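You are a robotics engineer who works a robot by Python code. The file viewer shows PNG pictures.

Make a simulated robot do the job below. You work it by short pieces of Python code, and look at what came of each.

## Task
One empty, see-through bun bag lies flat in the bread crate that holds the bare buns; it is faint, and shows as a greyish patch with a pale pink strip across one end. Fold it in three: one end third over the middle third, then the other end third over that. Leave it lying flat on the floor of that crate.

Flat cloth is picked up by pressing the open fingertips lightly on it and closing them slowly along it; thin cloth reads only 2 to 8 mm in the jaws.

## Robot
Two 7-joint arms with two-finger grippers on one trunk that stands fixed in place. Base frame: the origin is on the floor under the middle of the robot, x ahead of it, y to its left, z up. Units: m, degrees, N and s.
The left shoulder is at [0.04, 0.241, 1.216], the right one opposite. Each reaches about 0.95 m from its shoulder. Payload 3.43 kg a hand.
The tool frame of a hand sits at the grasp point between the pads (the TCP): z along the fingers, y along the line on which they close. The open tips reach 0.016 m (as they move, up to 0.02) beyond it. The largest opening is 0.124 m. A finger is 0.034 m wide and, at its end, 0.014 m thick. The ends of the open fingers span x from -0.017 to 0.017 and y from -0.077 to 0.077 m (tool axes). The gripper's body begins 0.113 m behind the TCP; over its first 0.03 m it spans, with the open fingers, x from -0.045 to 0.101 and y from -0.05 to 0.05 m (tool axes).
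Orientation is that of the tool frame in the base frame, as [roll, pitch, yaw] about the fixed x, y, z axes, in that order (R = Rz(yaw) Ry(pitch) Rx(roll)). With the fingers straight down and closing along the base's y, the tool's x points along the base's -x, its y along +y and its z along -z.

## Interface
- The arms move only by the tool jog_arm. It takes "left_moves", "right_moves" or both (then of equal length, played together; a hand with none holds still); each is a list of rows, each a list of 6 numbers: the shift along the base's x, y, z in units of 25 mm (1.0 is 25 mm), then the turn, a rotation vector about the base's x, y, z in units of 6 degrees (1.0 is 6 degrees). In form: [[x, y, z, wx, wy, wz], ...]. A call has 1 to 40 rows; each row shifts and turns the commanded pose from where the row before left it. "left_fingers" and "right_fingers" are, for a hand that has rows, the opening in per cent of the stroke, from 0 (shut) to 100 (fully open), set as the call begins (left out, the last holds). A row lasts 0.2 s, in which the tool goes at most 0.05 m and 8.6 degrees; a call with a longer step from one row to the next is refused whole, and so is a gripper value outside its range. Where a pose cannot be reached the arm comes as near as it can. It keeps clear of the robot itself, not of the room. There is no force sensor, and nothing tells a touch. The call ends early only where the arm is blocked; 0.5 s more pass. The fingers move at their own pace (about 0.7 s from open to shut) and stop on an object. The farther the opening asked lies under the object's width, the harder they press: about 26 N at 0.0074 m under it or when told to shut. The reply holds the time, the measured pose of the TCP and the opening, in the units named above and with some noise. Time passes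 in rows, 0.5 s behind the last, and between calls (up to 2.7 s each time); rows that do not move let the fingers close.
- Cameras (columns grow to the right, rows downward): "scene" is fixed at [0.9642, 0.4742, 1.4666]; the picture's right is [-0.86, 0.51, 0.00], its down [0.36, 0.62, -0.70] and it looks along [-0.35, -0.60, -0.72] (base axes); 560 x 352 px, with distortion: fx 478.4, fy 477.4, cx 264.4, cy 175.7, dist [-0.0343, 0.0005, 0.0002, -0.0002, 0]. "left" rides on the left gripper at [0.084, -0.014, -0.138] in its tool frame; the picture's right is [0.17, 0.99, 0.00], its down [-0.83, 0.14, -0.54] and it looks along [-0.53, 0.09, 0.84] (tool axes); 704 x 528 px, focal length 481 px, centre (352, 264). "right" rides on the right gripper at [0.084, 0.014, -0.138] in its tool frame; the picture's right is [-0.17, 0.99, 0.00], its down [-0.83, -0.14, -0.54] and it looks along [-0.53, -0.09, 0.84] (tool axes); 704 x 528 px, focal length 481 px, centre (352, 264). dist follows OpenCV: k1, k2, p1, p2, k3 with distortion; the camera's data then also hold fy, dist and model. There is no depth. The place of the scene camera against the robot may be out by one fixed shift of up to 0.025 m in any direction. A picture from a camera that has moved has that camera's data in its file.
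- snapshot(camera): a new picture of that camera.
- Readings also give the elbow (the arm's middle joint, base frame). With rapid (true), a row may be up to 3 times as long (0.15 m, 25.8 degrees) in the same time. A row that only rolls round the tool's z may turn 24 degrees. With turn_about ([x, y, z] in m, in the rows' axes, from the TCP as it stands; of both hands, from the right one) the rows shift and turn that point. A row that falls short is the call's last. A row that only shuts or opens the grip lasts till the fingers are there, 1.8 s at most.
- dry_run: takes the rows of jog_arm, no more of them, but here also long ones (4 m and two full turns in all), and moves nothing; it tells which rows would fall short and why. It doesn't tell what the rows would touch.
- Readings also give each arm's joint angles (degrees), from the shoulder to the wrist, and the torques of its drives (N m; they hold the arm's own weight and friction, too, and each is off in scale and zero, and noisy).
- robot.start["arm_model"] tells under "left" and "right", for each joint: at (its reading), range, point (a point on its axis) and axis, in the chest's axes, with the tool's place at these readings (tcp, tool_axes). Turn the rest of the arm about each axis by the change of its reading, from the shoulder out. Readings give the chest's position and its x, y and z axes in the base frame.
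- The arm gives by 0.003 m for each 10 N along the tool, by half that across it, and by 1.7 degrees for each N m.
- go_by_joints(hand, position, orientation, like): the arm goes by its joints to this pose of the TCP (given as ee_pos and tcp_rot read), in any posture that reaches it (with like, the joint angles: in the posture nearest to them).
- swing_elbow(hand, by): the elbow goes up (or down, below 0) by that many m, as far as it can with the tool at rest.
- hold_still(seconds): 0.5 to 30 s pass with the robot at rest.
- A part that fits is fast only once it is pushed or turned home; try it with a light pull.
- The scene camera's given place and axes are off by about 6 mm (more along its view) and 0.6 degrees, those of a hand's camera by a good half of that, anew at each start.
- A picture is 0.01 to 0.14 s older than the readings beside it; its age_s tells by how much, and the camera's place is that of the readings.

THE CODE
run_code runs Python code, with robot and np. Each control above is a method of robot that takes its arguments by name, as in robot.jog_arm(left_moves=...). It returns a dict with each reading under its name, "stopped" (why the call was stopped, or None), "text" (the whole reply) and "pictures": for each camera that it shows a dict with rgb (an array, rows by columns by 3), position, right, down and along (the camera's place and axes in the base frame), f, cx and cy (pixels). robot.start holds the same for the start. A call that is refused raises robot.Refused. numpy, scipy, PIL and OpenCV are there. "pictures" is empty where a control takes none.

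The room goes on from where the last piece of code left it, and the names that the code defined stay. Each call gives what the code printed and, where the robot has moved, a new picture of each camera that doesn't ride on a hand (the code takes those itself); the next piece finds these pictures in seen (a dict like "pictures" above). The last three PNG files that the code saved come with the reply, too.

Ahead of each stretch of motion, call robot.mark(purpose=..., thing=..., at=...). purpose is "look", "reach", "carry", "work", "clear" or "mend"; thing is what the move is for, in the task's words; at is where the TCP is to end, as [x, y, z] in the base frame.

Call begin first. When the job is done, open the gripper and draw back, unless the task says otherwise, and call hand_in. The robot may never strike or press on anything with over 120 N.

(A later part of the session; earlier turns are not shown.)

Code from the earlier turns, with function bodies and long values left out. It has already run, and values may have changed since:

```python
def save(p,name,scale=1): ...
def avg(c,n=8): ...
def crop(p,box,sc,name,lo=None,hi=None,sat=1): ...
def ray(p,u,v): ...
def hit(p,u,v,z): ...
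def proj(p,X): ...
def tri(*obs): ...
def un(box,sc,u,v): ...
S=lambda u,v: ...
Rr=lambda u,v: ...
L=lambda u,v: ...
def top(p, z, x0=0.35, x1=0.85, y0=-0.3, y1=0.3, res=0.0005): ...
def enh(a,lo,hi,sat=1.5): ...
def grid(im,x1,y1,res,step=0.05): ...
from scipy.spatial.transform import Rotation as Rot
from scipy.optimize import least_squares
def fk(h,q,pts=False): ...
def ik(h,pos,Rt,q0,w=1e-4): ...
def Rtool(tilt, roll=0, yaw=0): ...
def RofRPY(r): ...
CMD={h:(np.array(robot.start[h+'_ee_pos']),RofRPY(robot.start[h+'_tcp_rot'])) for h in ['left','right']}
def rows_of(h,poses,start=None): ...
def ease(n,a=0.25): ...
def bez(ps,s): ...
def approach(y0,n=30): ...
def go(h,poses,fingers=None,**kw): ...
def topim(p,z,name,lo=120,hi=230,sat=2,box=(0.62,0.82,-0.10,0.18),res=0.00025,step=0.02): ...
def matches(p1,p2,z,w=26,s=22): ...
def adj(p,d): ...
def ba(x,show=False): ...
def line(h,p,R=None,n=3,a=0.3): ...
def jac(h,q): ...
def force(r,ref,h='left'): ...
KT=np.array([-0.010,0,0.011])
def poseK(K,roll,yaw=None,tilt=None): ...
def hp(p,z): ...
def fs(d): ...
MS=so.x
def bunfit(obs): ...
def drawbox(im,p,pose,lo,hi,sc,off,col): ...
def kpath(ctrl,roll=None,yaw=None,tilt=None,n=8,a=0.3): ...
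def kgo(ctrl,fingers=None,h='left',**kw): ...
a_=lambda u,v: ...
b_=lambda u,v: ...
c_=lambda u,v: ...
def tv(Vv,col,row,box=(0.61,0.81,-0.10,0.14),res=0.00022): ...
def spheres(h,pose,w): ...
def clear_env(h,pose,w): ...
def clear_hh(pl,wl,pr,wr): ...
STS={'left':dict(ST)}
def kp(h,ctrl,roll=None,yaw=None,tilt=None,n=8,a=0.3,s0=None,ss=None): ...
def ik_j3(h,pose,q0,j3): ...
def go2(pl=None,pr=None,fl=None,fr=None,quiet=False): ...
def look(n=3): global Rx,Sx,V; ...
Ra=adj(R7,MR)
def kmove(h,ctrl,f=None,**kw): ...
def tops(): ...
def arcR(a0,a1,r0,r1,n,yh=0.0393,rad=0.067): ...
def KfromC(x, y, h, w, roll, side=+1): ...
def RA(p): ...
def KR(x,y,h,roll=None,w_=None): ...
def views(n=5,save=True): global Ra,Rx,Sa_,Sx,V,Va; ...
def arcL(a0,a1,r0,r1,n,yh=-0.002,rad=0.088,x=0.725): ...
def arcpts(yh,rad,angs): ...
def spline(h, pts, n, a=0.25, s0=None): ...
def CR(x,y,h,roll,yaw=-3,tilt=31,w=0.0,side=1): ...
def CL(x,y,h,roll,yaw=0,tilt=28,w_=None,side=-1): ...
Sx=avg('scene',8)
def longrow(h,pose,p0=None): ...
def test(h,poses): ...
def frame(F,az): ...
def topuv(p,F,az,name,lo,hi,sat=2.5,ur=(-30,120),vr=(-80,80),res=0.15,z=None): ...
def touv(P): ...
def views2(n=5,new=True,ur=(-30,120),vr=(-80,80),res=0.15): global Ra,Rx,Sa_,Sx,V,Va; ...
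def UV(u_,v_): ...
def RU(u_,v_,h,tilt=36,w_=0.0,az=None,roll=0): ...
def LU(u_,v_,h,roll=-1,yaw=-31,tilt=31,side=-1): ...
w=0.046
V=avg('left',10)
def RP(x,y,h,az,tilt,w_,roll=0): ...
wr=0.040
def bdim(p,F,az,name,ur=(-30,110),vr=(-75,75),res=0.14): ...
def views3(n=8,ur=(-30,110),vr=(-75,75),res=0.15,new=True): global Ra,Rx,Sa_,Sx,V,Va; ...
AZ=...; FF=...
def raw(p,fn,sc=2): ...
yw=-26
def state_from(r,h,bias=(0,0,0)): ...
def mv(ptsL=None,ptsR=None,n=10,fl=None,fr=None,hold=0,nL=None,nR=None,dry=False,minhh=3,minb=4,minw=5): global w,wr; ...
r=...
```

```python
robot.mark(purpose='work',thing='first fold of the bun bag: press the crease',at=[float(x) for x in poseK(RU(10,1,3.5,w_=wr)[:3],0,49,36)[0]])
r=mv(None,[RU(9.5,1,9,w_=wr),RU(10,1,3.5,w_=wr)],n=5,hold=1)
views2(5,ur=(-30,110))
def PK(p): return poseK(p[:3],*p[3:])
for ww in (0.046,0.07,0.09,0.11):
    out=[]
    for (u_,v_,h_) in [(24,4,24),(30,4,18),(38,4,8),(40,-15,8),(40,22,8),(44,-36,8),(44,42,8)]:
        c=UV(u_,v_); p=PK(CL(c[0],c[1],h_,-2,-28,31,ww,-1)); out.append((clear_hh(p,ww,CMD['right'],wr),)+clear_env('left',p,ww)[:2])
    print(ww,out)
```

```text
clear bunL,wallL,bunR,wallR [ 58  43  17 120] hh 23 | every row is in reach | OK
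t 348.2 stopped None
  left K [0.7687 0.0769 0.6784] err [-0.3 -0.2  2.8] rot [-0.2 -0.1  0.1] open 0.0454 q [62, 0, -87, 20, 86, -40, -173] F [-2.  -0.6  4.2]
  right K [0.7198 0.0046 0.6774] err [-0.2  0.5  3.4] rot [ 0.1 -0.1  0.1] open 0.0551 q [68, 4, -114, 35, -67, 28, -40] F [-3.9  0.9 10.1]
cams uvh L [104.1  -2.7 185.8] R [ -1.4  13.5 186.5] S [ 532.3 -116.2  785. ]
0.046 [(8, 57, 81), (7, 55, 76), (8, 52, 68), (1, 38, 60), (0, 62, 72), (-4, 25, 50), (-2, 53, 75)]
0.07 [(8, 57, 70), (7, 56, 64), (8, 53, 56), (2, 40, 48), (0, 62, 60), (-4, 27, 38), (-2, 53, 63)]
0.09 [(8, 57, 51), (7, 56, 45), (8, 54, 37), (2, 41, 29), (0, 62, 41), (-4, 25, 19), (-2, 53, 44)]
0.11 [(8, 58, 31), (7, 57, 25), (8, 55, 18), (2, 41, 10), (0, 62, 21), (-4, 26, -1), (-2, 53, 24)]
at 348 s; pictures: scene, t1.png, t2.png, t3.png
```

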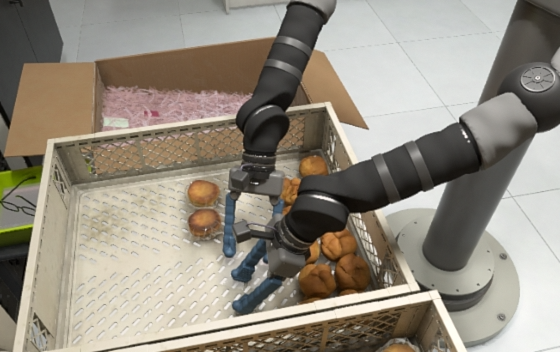

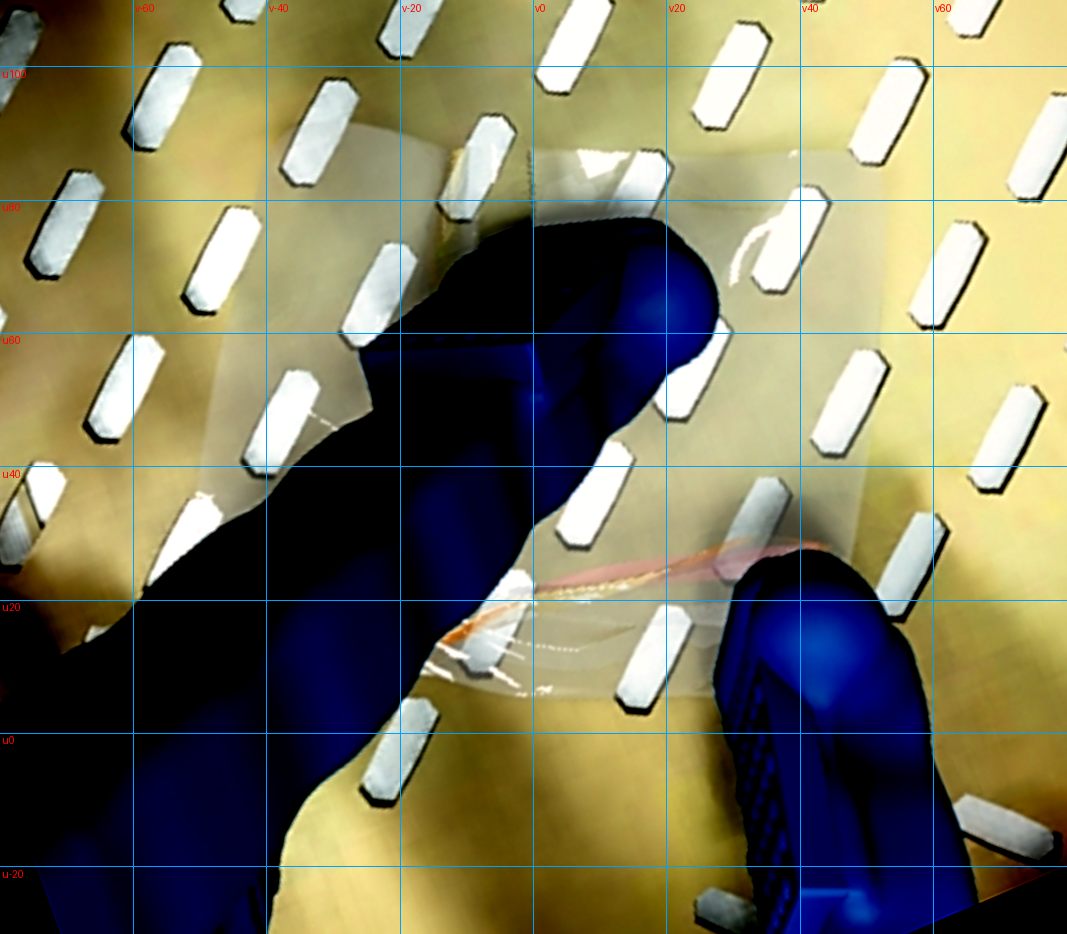

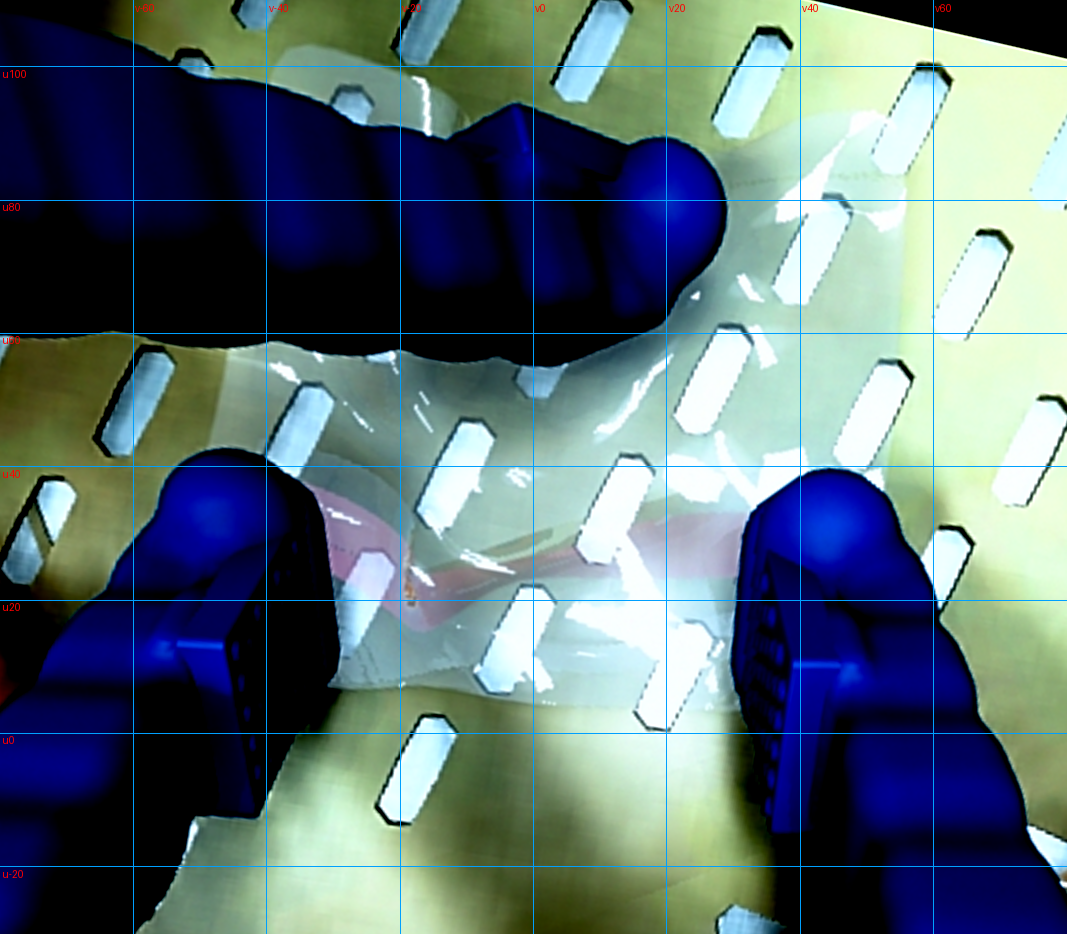

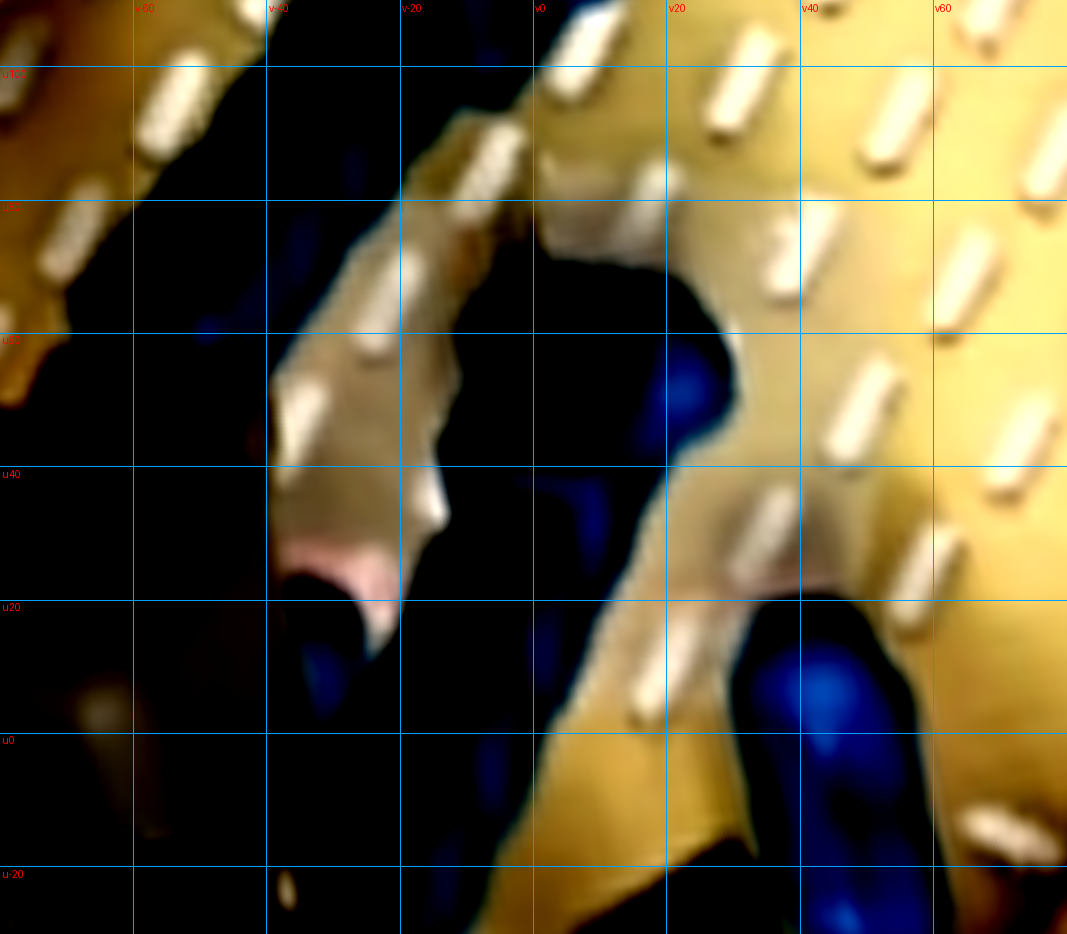

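```python
print(robot.start['pictures'].keys())
p0=robot.start['pictures']['scene']
q0=dict(Sx); q0['rgb']=p0['rgb'].astype(float)
views3(12,ur=(-10,105),vr=(-60,65),res=0.12)
q0=adj(q0,MS)
bdim(q0,(0.72,0.0),0,'t3.png',ur=(-90,110),vr=(-130,110),res=0.25)
import glob,os
print(sorted(glob.glob('*.png')))
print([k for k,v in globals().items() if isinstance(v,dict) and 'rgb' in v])
```

```text
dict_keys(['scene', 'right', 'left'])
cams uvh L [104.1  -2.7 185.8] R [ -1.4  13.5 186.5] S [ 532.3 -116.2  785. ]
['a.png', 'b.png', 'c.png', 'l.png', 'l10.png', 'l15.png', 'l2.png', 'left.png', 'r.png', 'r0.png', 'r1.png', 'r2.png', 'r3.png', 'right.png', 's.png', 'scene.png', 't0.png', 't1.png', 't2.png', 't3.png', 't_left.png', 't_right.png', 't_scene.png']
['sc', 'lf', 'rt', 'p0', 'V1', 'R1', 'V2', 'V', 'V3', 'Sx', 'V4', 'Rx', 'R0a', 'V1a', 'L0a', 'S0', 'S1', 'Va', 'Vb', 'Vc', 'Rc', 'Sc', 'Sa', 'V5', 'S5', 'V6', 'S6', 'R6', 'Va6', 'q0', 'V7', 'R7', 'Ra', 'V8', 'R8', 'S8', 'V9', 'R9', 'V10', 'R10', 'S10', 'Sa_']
at 348 s; pictures: t1.png, t2.png, t3.png
```

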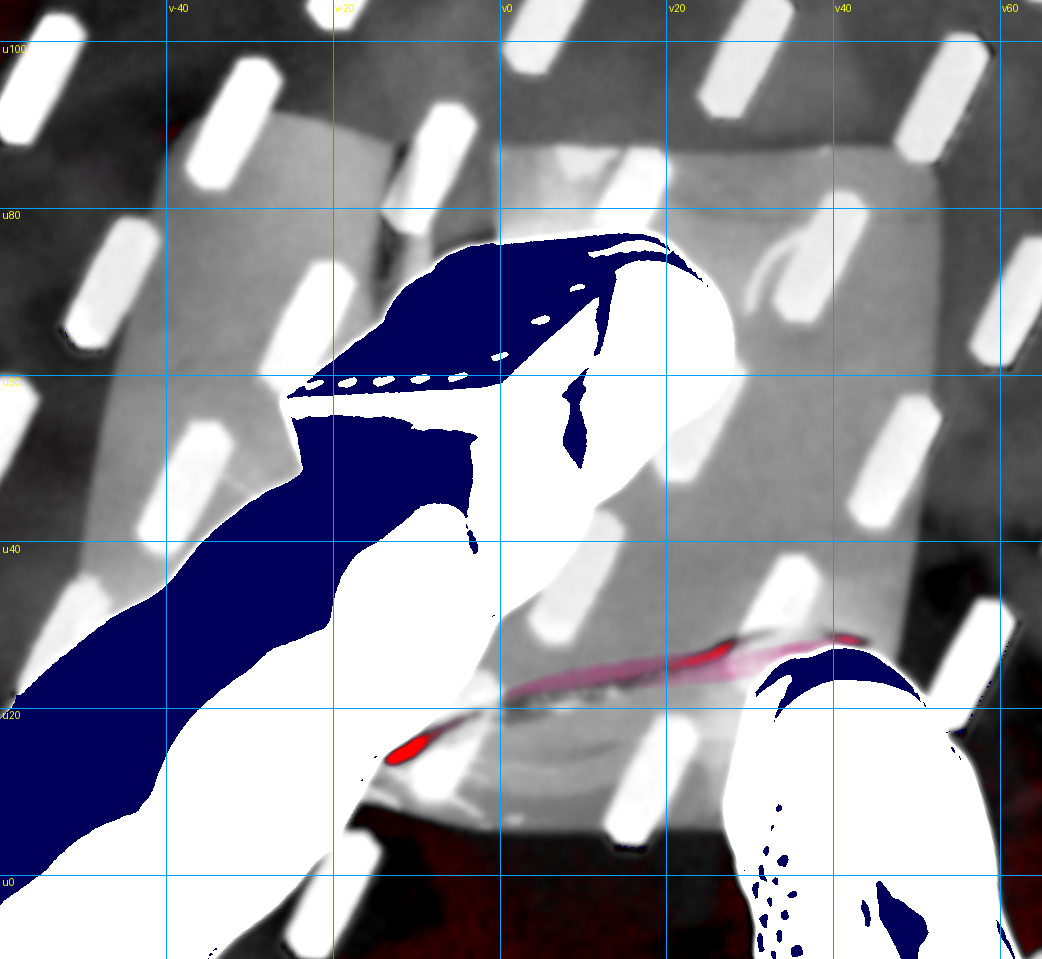

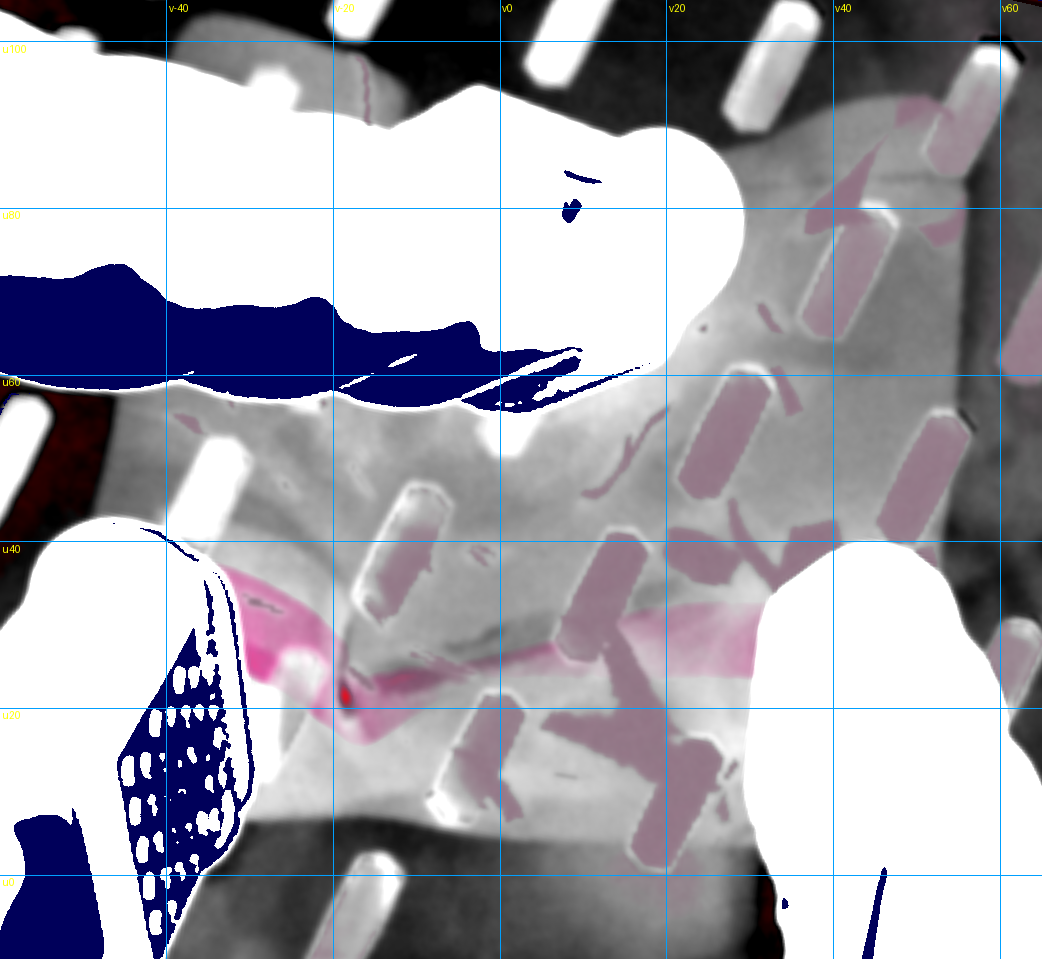

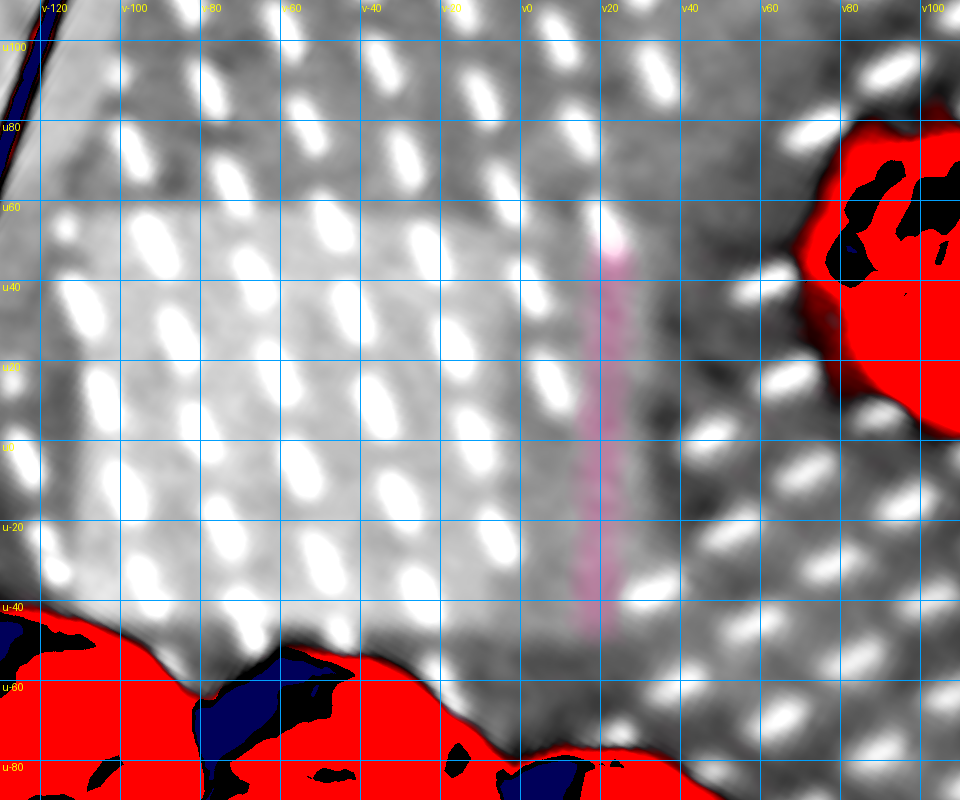

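```python
yw=-28
pts=[LU(66,0,22,roll=-3,yaw=yw),LU(52,2,40,roll=-3,yaw=yw),LU(30,3,42,roll=-3,yaw=yw),LU(22,3,33,roll=-3,yaw=yw),LU(25,3,22,roll=-3,yaw=yw),LU(32,3,13,roll=-3,yaw=yw),LU(34,3,3.5,roll=-3,yaw=yw)]
robot.mark(purpose='work',thing='pink end third of the bun bag: iron its outer half flat',at=[float(x) for x in PK(pts[-1])[0]])
r=mv(pts,None,n=20,hold=1)
views2(5,ur=(-30,110))
```

```text
clear bunL,wallL,bunR,wallR [ 48  42  17 120] hh 6 | every row is in reach | OK
t 352.7 stopped None
  left K [0.7519 0.049  0.6796] err [0.9 0.8 4. ] rot [-0.4 -0.3  0.3] open 0.0454 q [62, 3, -90, 33, 78, -41, -160] F [-6.   1.9 10.1]
  right K [0.7202 0.005  0.6774] err [0.2 0.9 3.4] rot [ 0.2 -0.1  0.3] open 0.0551 q [68, 3, -114, 35, -67, 28, -40] F [-0.9  2.1  7.4]
cams uvh L [ 69.8   0.7 186.5] R [ -1.2  13.6 186.5] S [ 532.3 -116.2  785. ]
at 353 s; pictures: scene, t1.png, t2.png, t3.png
```

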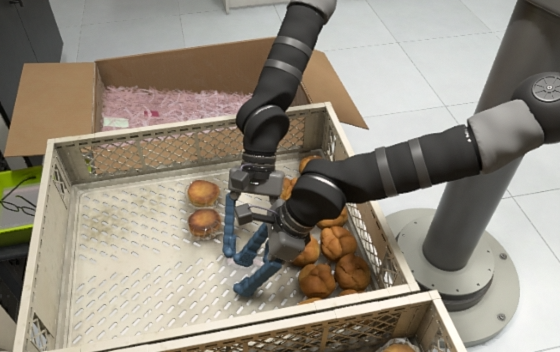

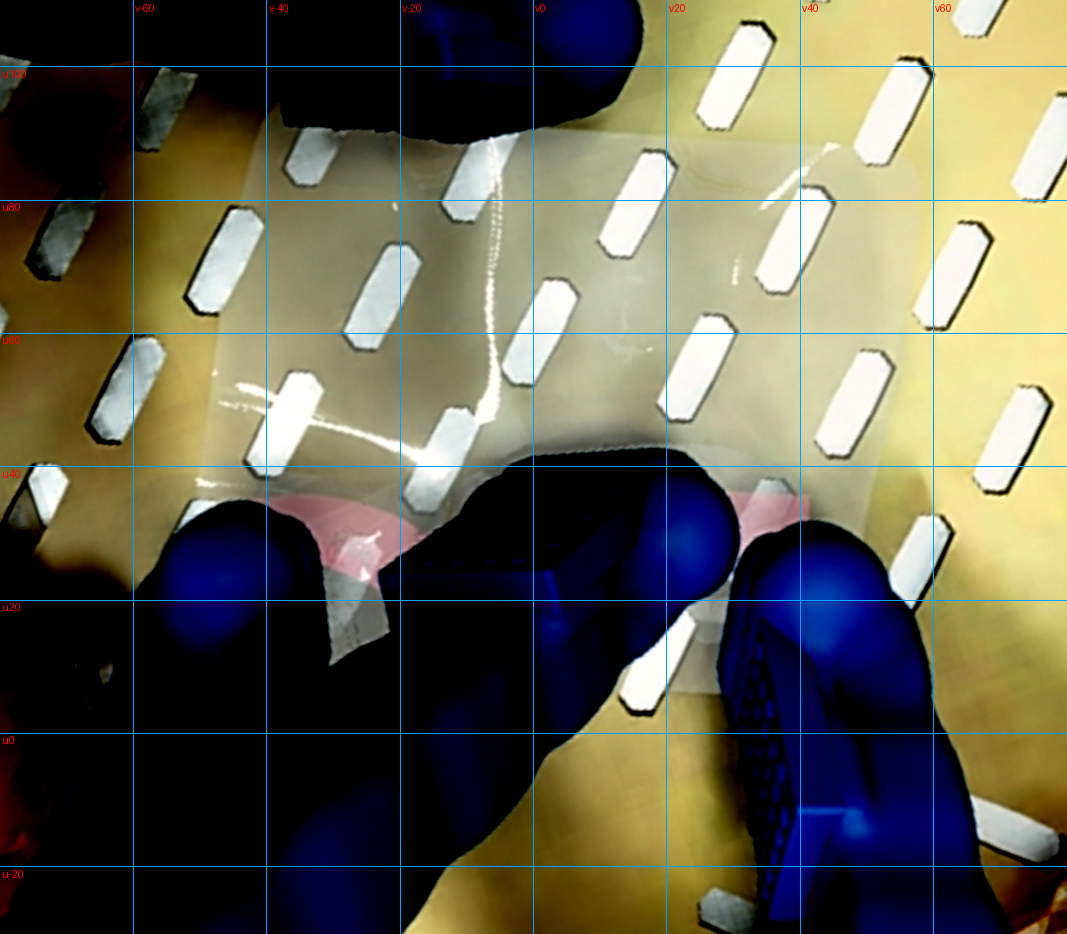

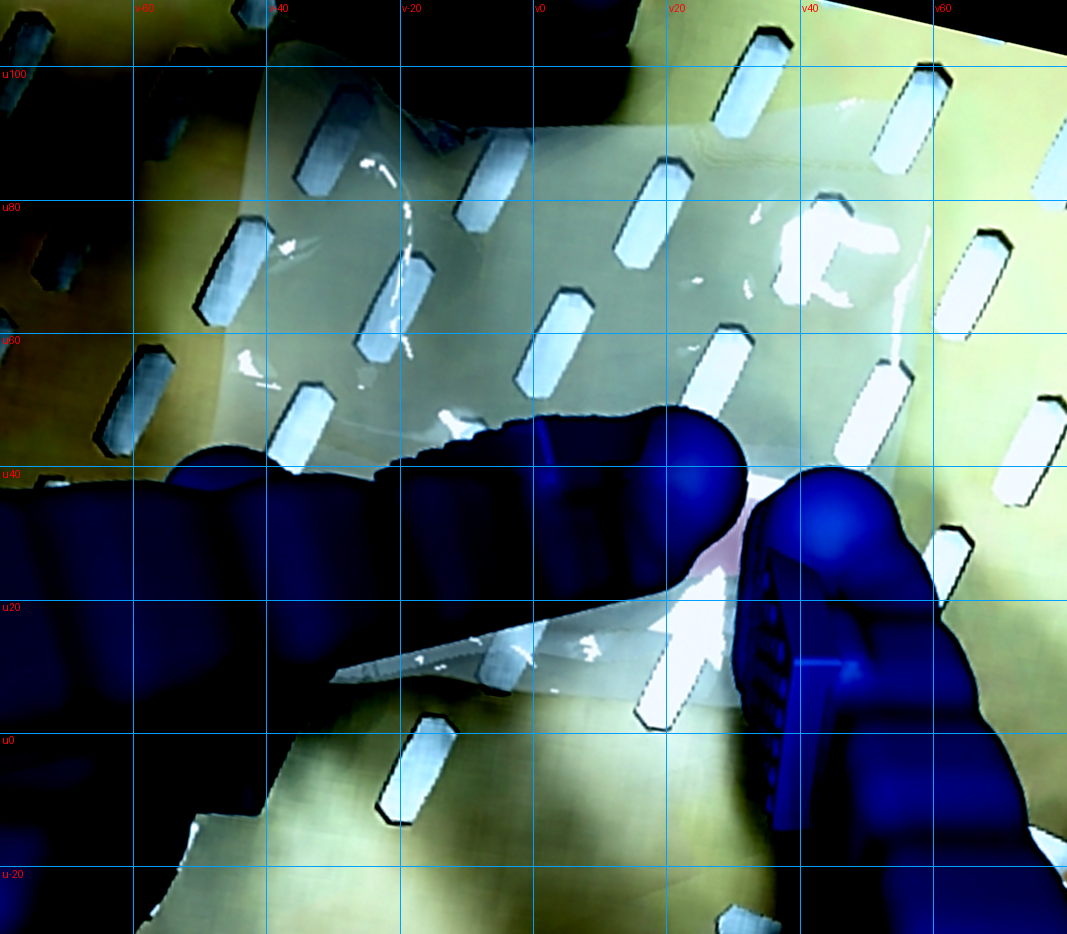

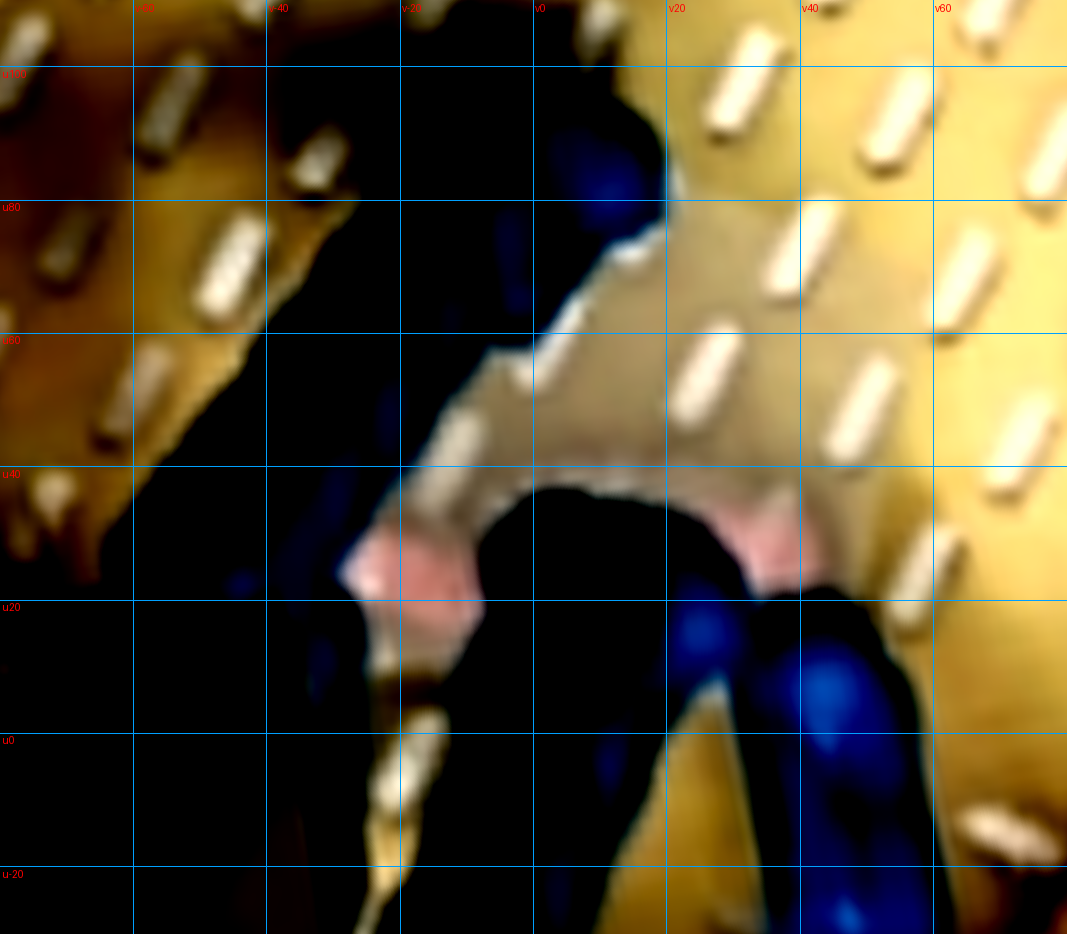

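```python
def LW(u_,v_,h,ww,roll=-1,yaw=None,tilt=31,side=-1):
    c=UV(u_,v_); return CL(c[0],c[1],h,roll,yw if yaw is None else yaw,tilt,ww,side)
robot.mark(purpose='reach',thing='plain end of the bun bag',at=[float(x) for x in PK(LW(40,6,32,0.066))[0]])
r=mv([LW(34.5,3,16,w,roll=-3)],None,n=3)
r=mv([LW(42,6,34,0.066,roll=-1)],None,n=5,fl=54)
views2(5,ur=(-30,120))
```

```text
clear bunL,wallL,bunR,wallR [ 50  73  17 120] hh 6 | every row is in reach | OK
t 353.8 stopped None
  left K [0.7507 0.0509 0.6882] err [-0.6  2.2  0.1] rot [ 0.  -0.3  0.3] open 0.0454 q [63, 5, -91, 36, 77, -42, -157] F [-3.6  0.6  1.5]
  right K [0.7202 0.005  0.6774] err [0.2 0.9 3.4] rot [ 0.1 -0.2  0. ] open 0.0551 q [68, 4, -114, 35, -67, 28, -40] F [-1.6  2.1  8.3]
clear bunL,wallL,bunR,wallR [ 56  53  17 120] hh 9 | every row is in reach | OK
t 355.9 stopped None
  left K [0.7621 0.0616 0.7068] err [-0.9  0.1  1.6] rot [-0.1 -0.1  0.3] open 0.0664 q [64, 6, -87, 34, 83, -44, -164] F [-3.3  0.2  0.7]
  right K [0.7202 0.005  0.6774] err [0.2 0.9 3.4] rot [ 0.1 -0.2  0. ] open 0.0551 q [68, 4, -114, 35, -67, 28, -40] F [-1.5  2.   8. ]
cams uvh L [ 93.2   0.6 213.4] R [ -1.2  13.7 186.5] S [ 532.3 -116.2  785. ]
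at 356 s; pictures: scene, t1.png, t2.png, t3.png
```

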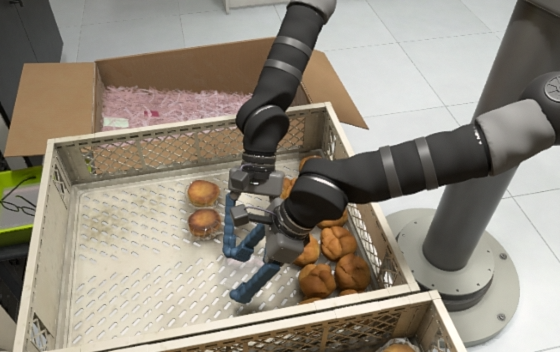

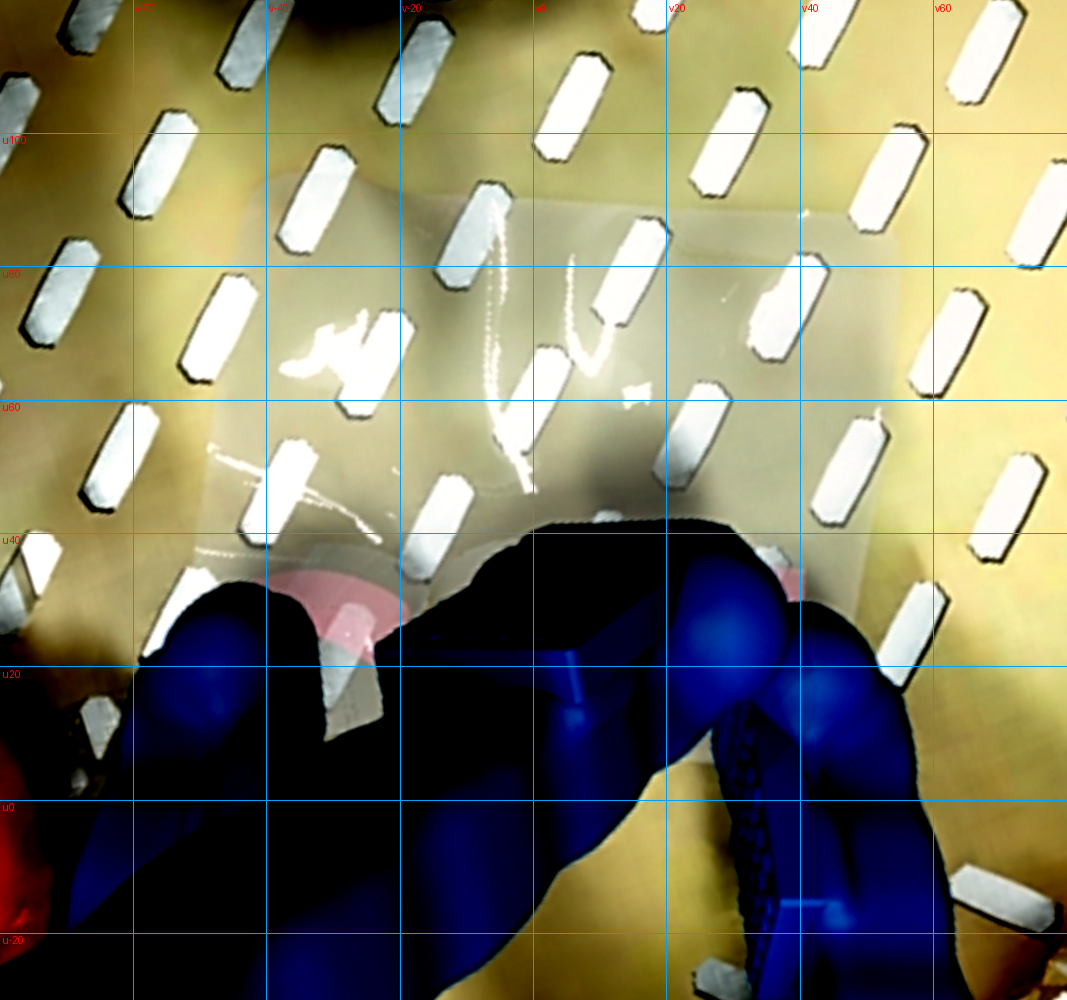

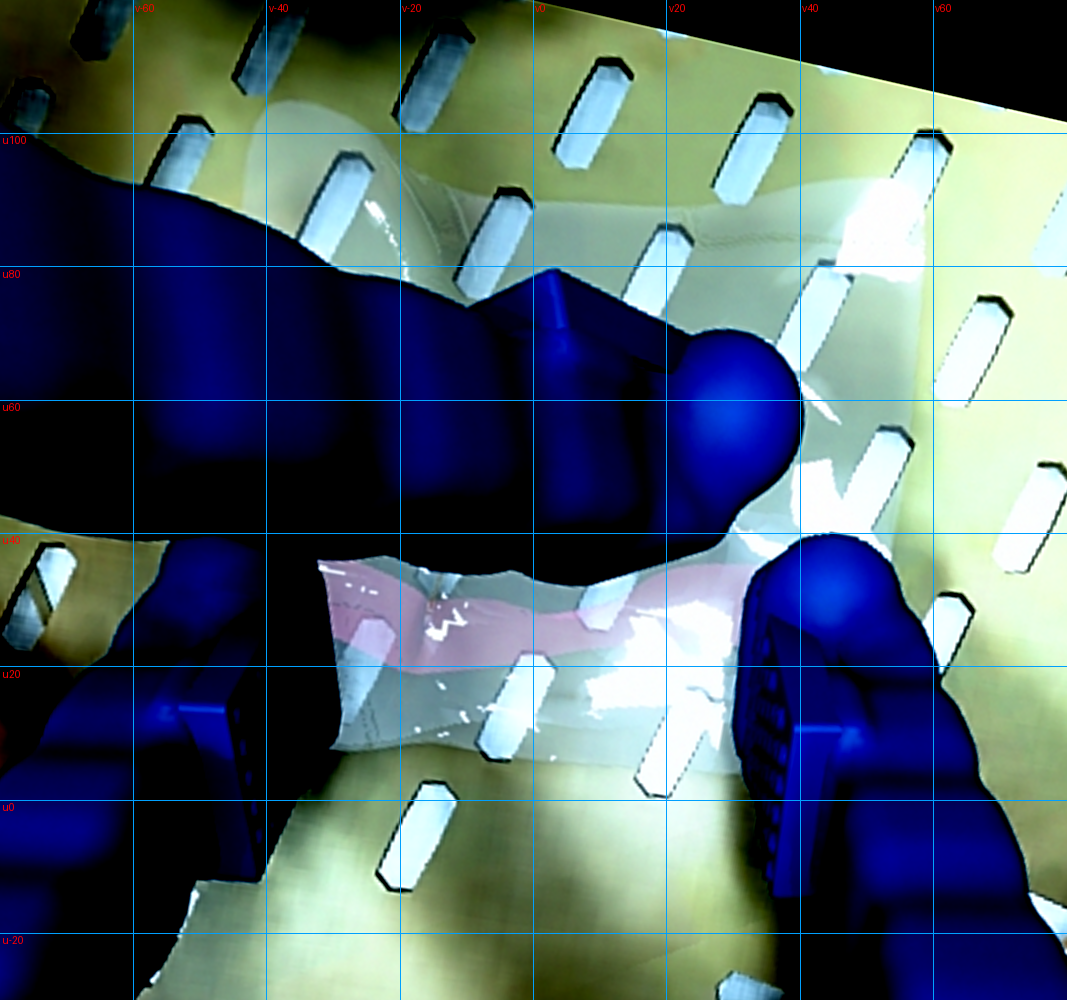

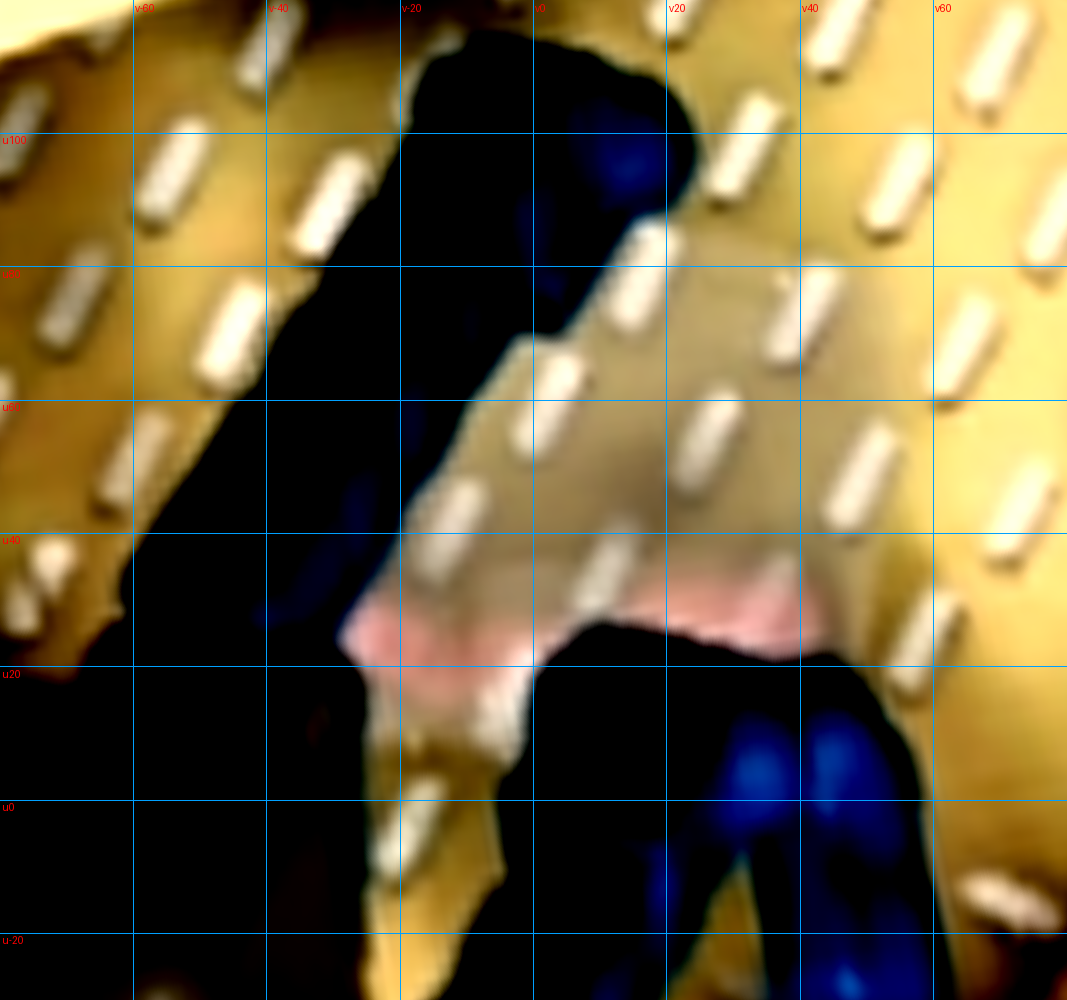

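```python
for yw_ in (-24,-18):
  for rl in (-4,0,4):
    out=[]
    for (u_,v_,h_) in [(108,-45,30),(107,-45,9.5),(100,-45,12),(88,-45,30),(70,-42,45),(55,-38,52)]:
        p=PK(LW(u_,v_,h_,0.0,roll=rl,yaw=yw_)); out.append((clear_hh(p,0,CMD['right'],wr),)+clear_env('left',p,0)[:2])
    print(yw_,rl,out, test('left',[PK(LW(80,-20,45,0.0,roll=rl,yaw=yw_)),PK(LW(108,-45,30,0.0,roll=rl,yaw=yw_)),PK(LW(107,-45,9.5,0.0,roll=rl,yaw=yw_))])['text'])
raw(V,'r1.png'); crop(Sx,(200,200,300,320),9,'r3.png',90,240)
```

```text
-24 -4 [(62, 38, 18), (54, 27, 19), (49, 29, 26), (44, 42, 37), (35, 54, 55), (28, 51, 71)] every row is in reach
-24 0 [(64, 37, 10), (56, 25, 10), (51, 28, 17), (45, 40, 29), (35, 55, 47), (28, 51, 63)] every row is in reach
-24 4 [(64, 35, 1), (58, 24, 2), (52, 26, 8), (46, 39, 20), (35, 54, 38), (28, 51, 55)] every row is in reach
-18 -4 [(61, 37, 25), (52, 26, 26), (47, 29, 33), (44, 41, 44), (35, 54, 62), (28, 51, 78)] every row is in reach
-18 0 [(63, 35, 17), (55, 24, 17), (50, 26, 24), (45, 39, 36), (35, 53, 54), (28, 51, 70)] every row is in reach
-18 4 [(64, 34, 8), (57, 22, 8), (51, 24, 15), (45, 38, 27), (35, 53, 45), (28, 51, 61)] every row is in reach
at 356 s; pictures: scene, r1.png, r3.png
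```

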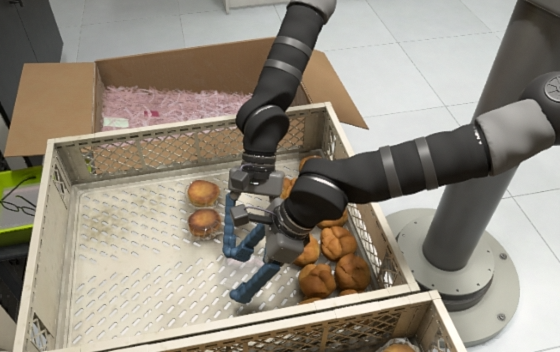

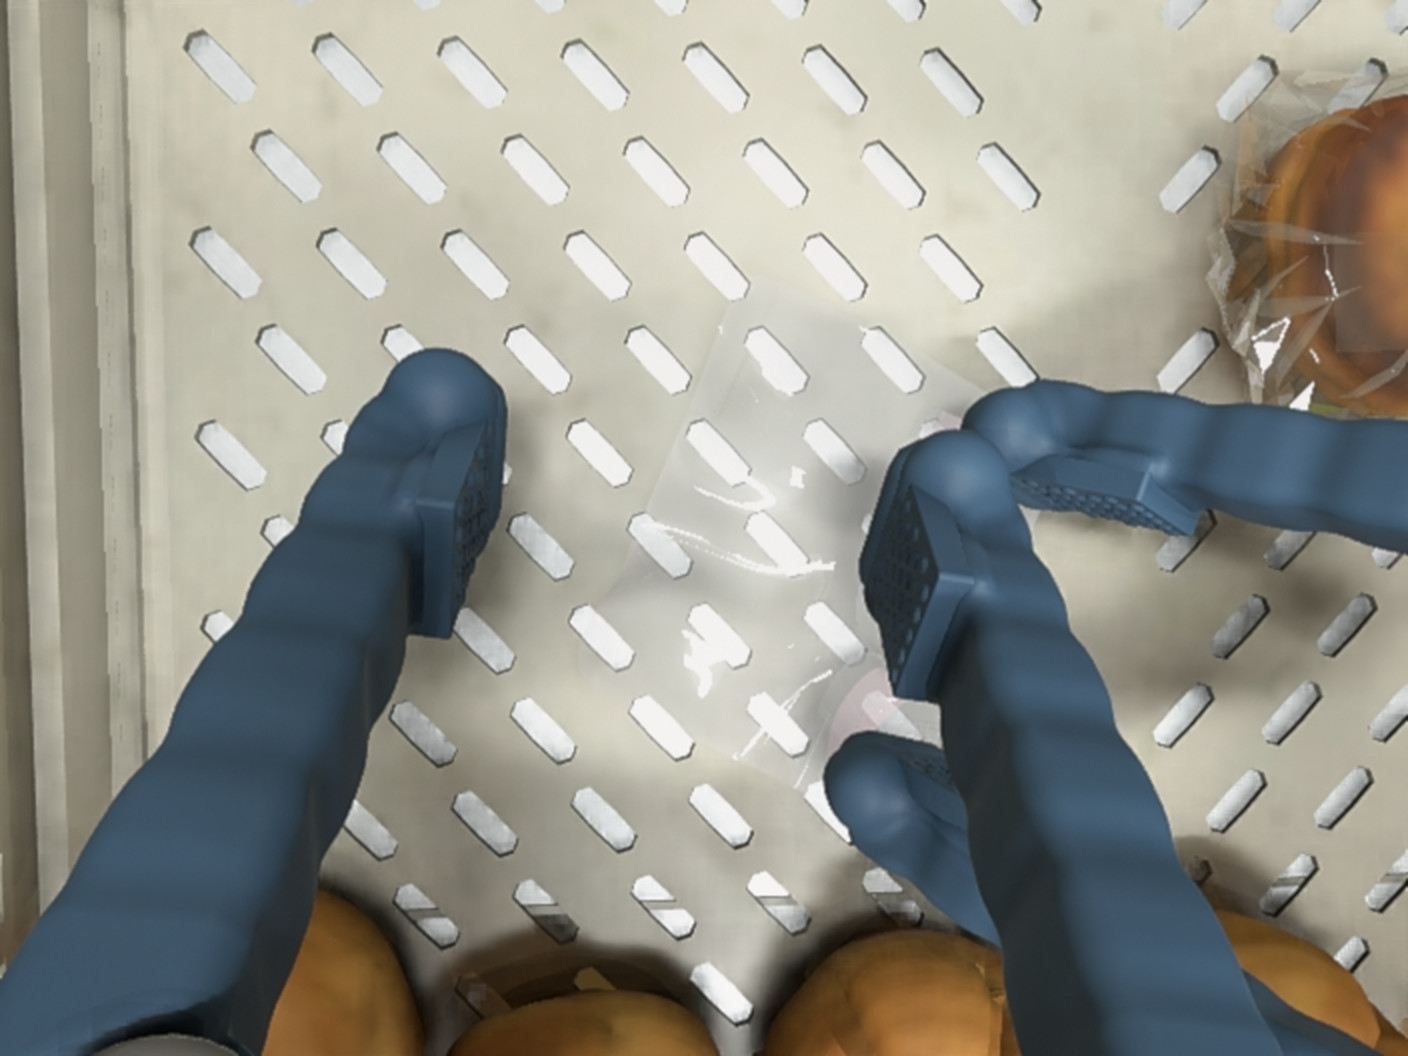

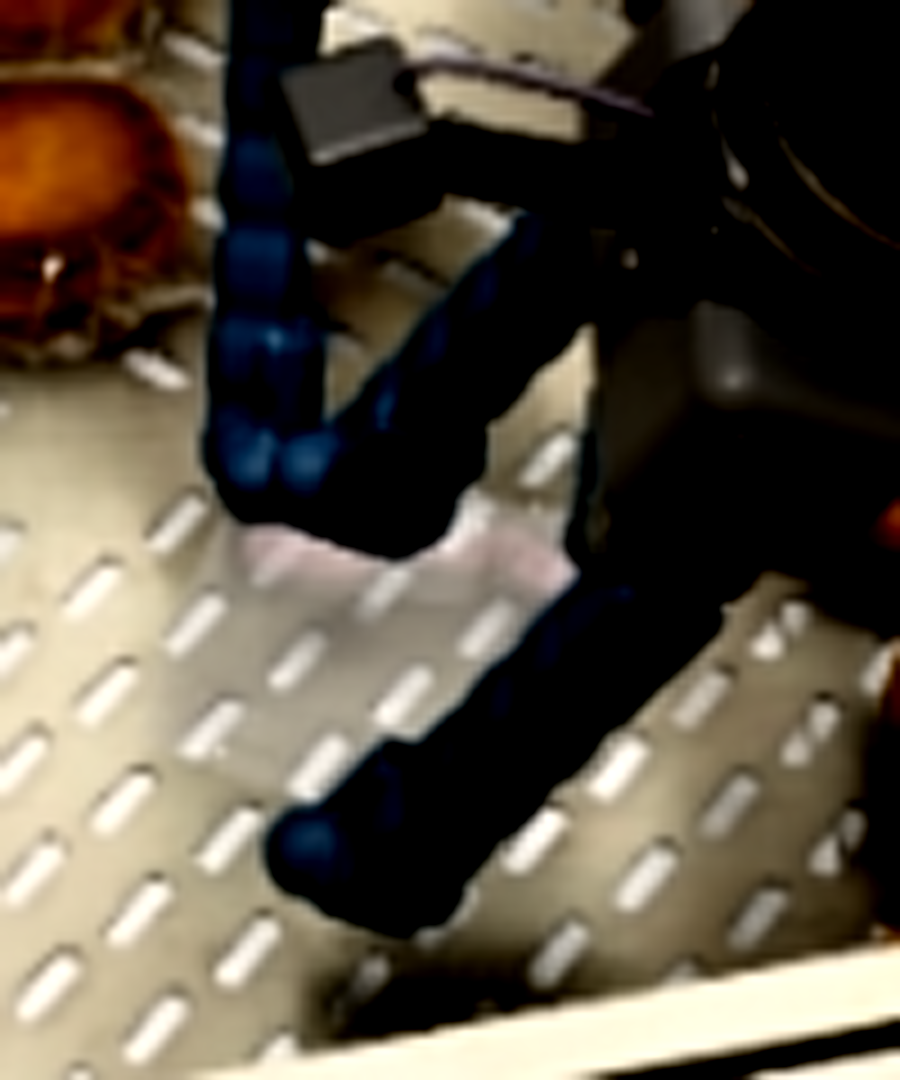

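```python
yw=-22
pts=[LW(92,-15,40,0.0,roll=0),LW(107,-40,34,0.0,roll=0),LW(108,-44,20,0.0,roll=0),LW(107,-44,9,0.0,roll=0)]
robot.mark(purpose='reach',thing='raised corner of the plain end of the bun bag',at=[float(x) for x in PK(pts[-1])[0]])
r=mv(pts,None,n=11,fl=0)
views2(6,ur=(-10,130))
```

```text
clear bunL,wallL,bunR,wallR [ 25  13  17 120] hh 24 | every row is in reach | OK
t 358.4 stopped None
  left K [0.7479 0.1157 0.6769] err [-1.   1.   0.2] rot [ 0.  -0.2  0.1] open 0.0 q [63, 13, -92, 42, 79, -40, -154] F [-7.5  1.1  5.4]
  right K [0.7203 0.005  0.6774] err [0.3 0.9 3.4] rot [ 0.1 -0.2  0. ] open 0.0551 q [68, 4, -114, 35, -67, 28, -40] F [-2.3  1.6  9.2]
cams uvh L [129.6 -46.8 183.4] R [ -1.2  13.7 186.5] S [ 532.3 -116.2  785. ]
at 358 s; pictures: scene, t1.png, t2.png, t3.png
```

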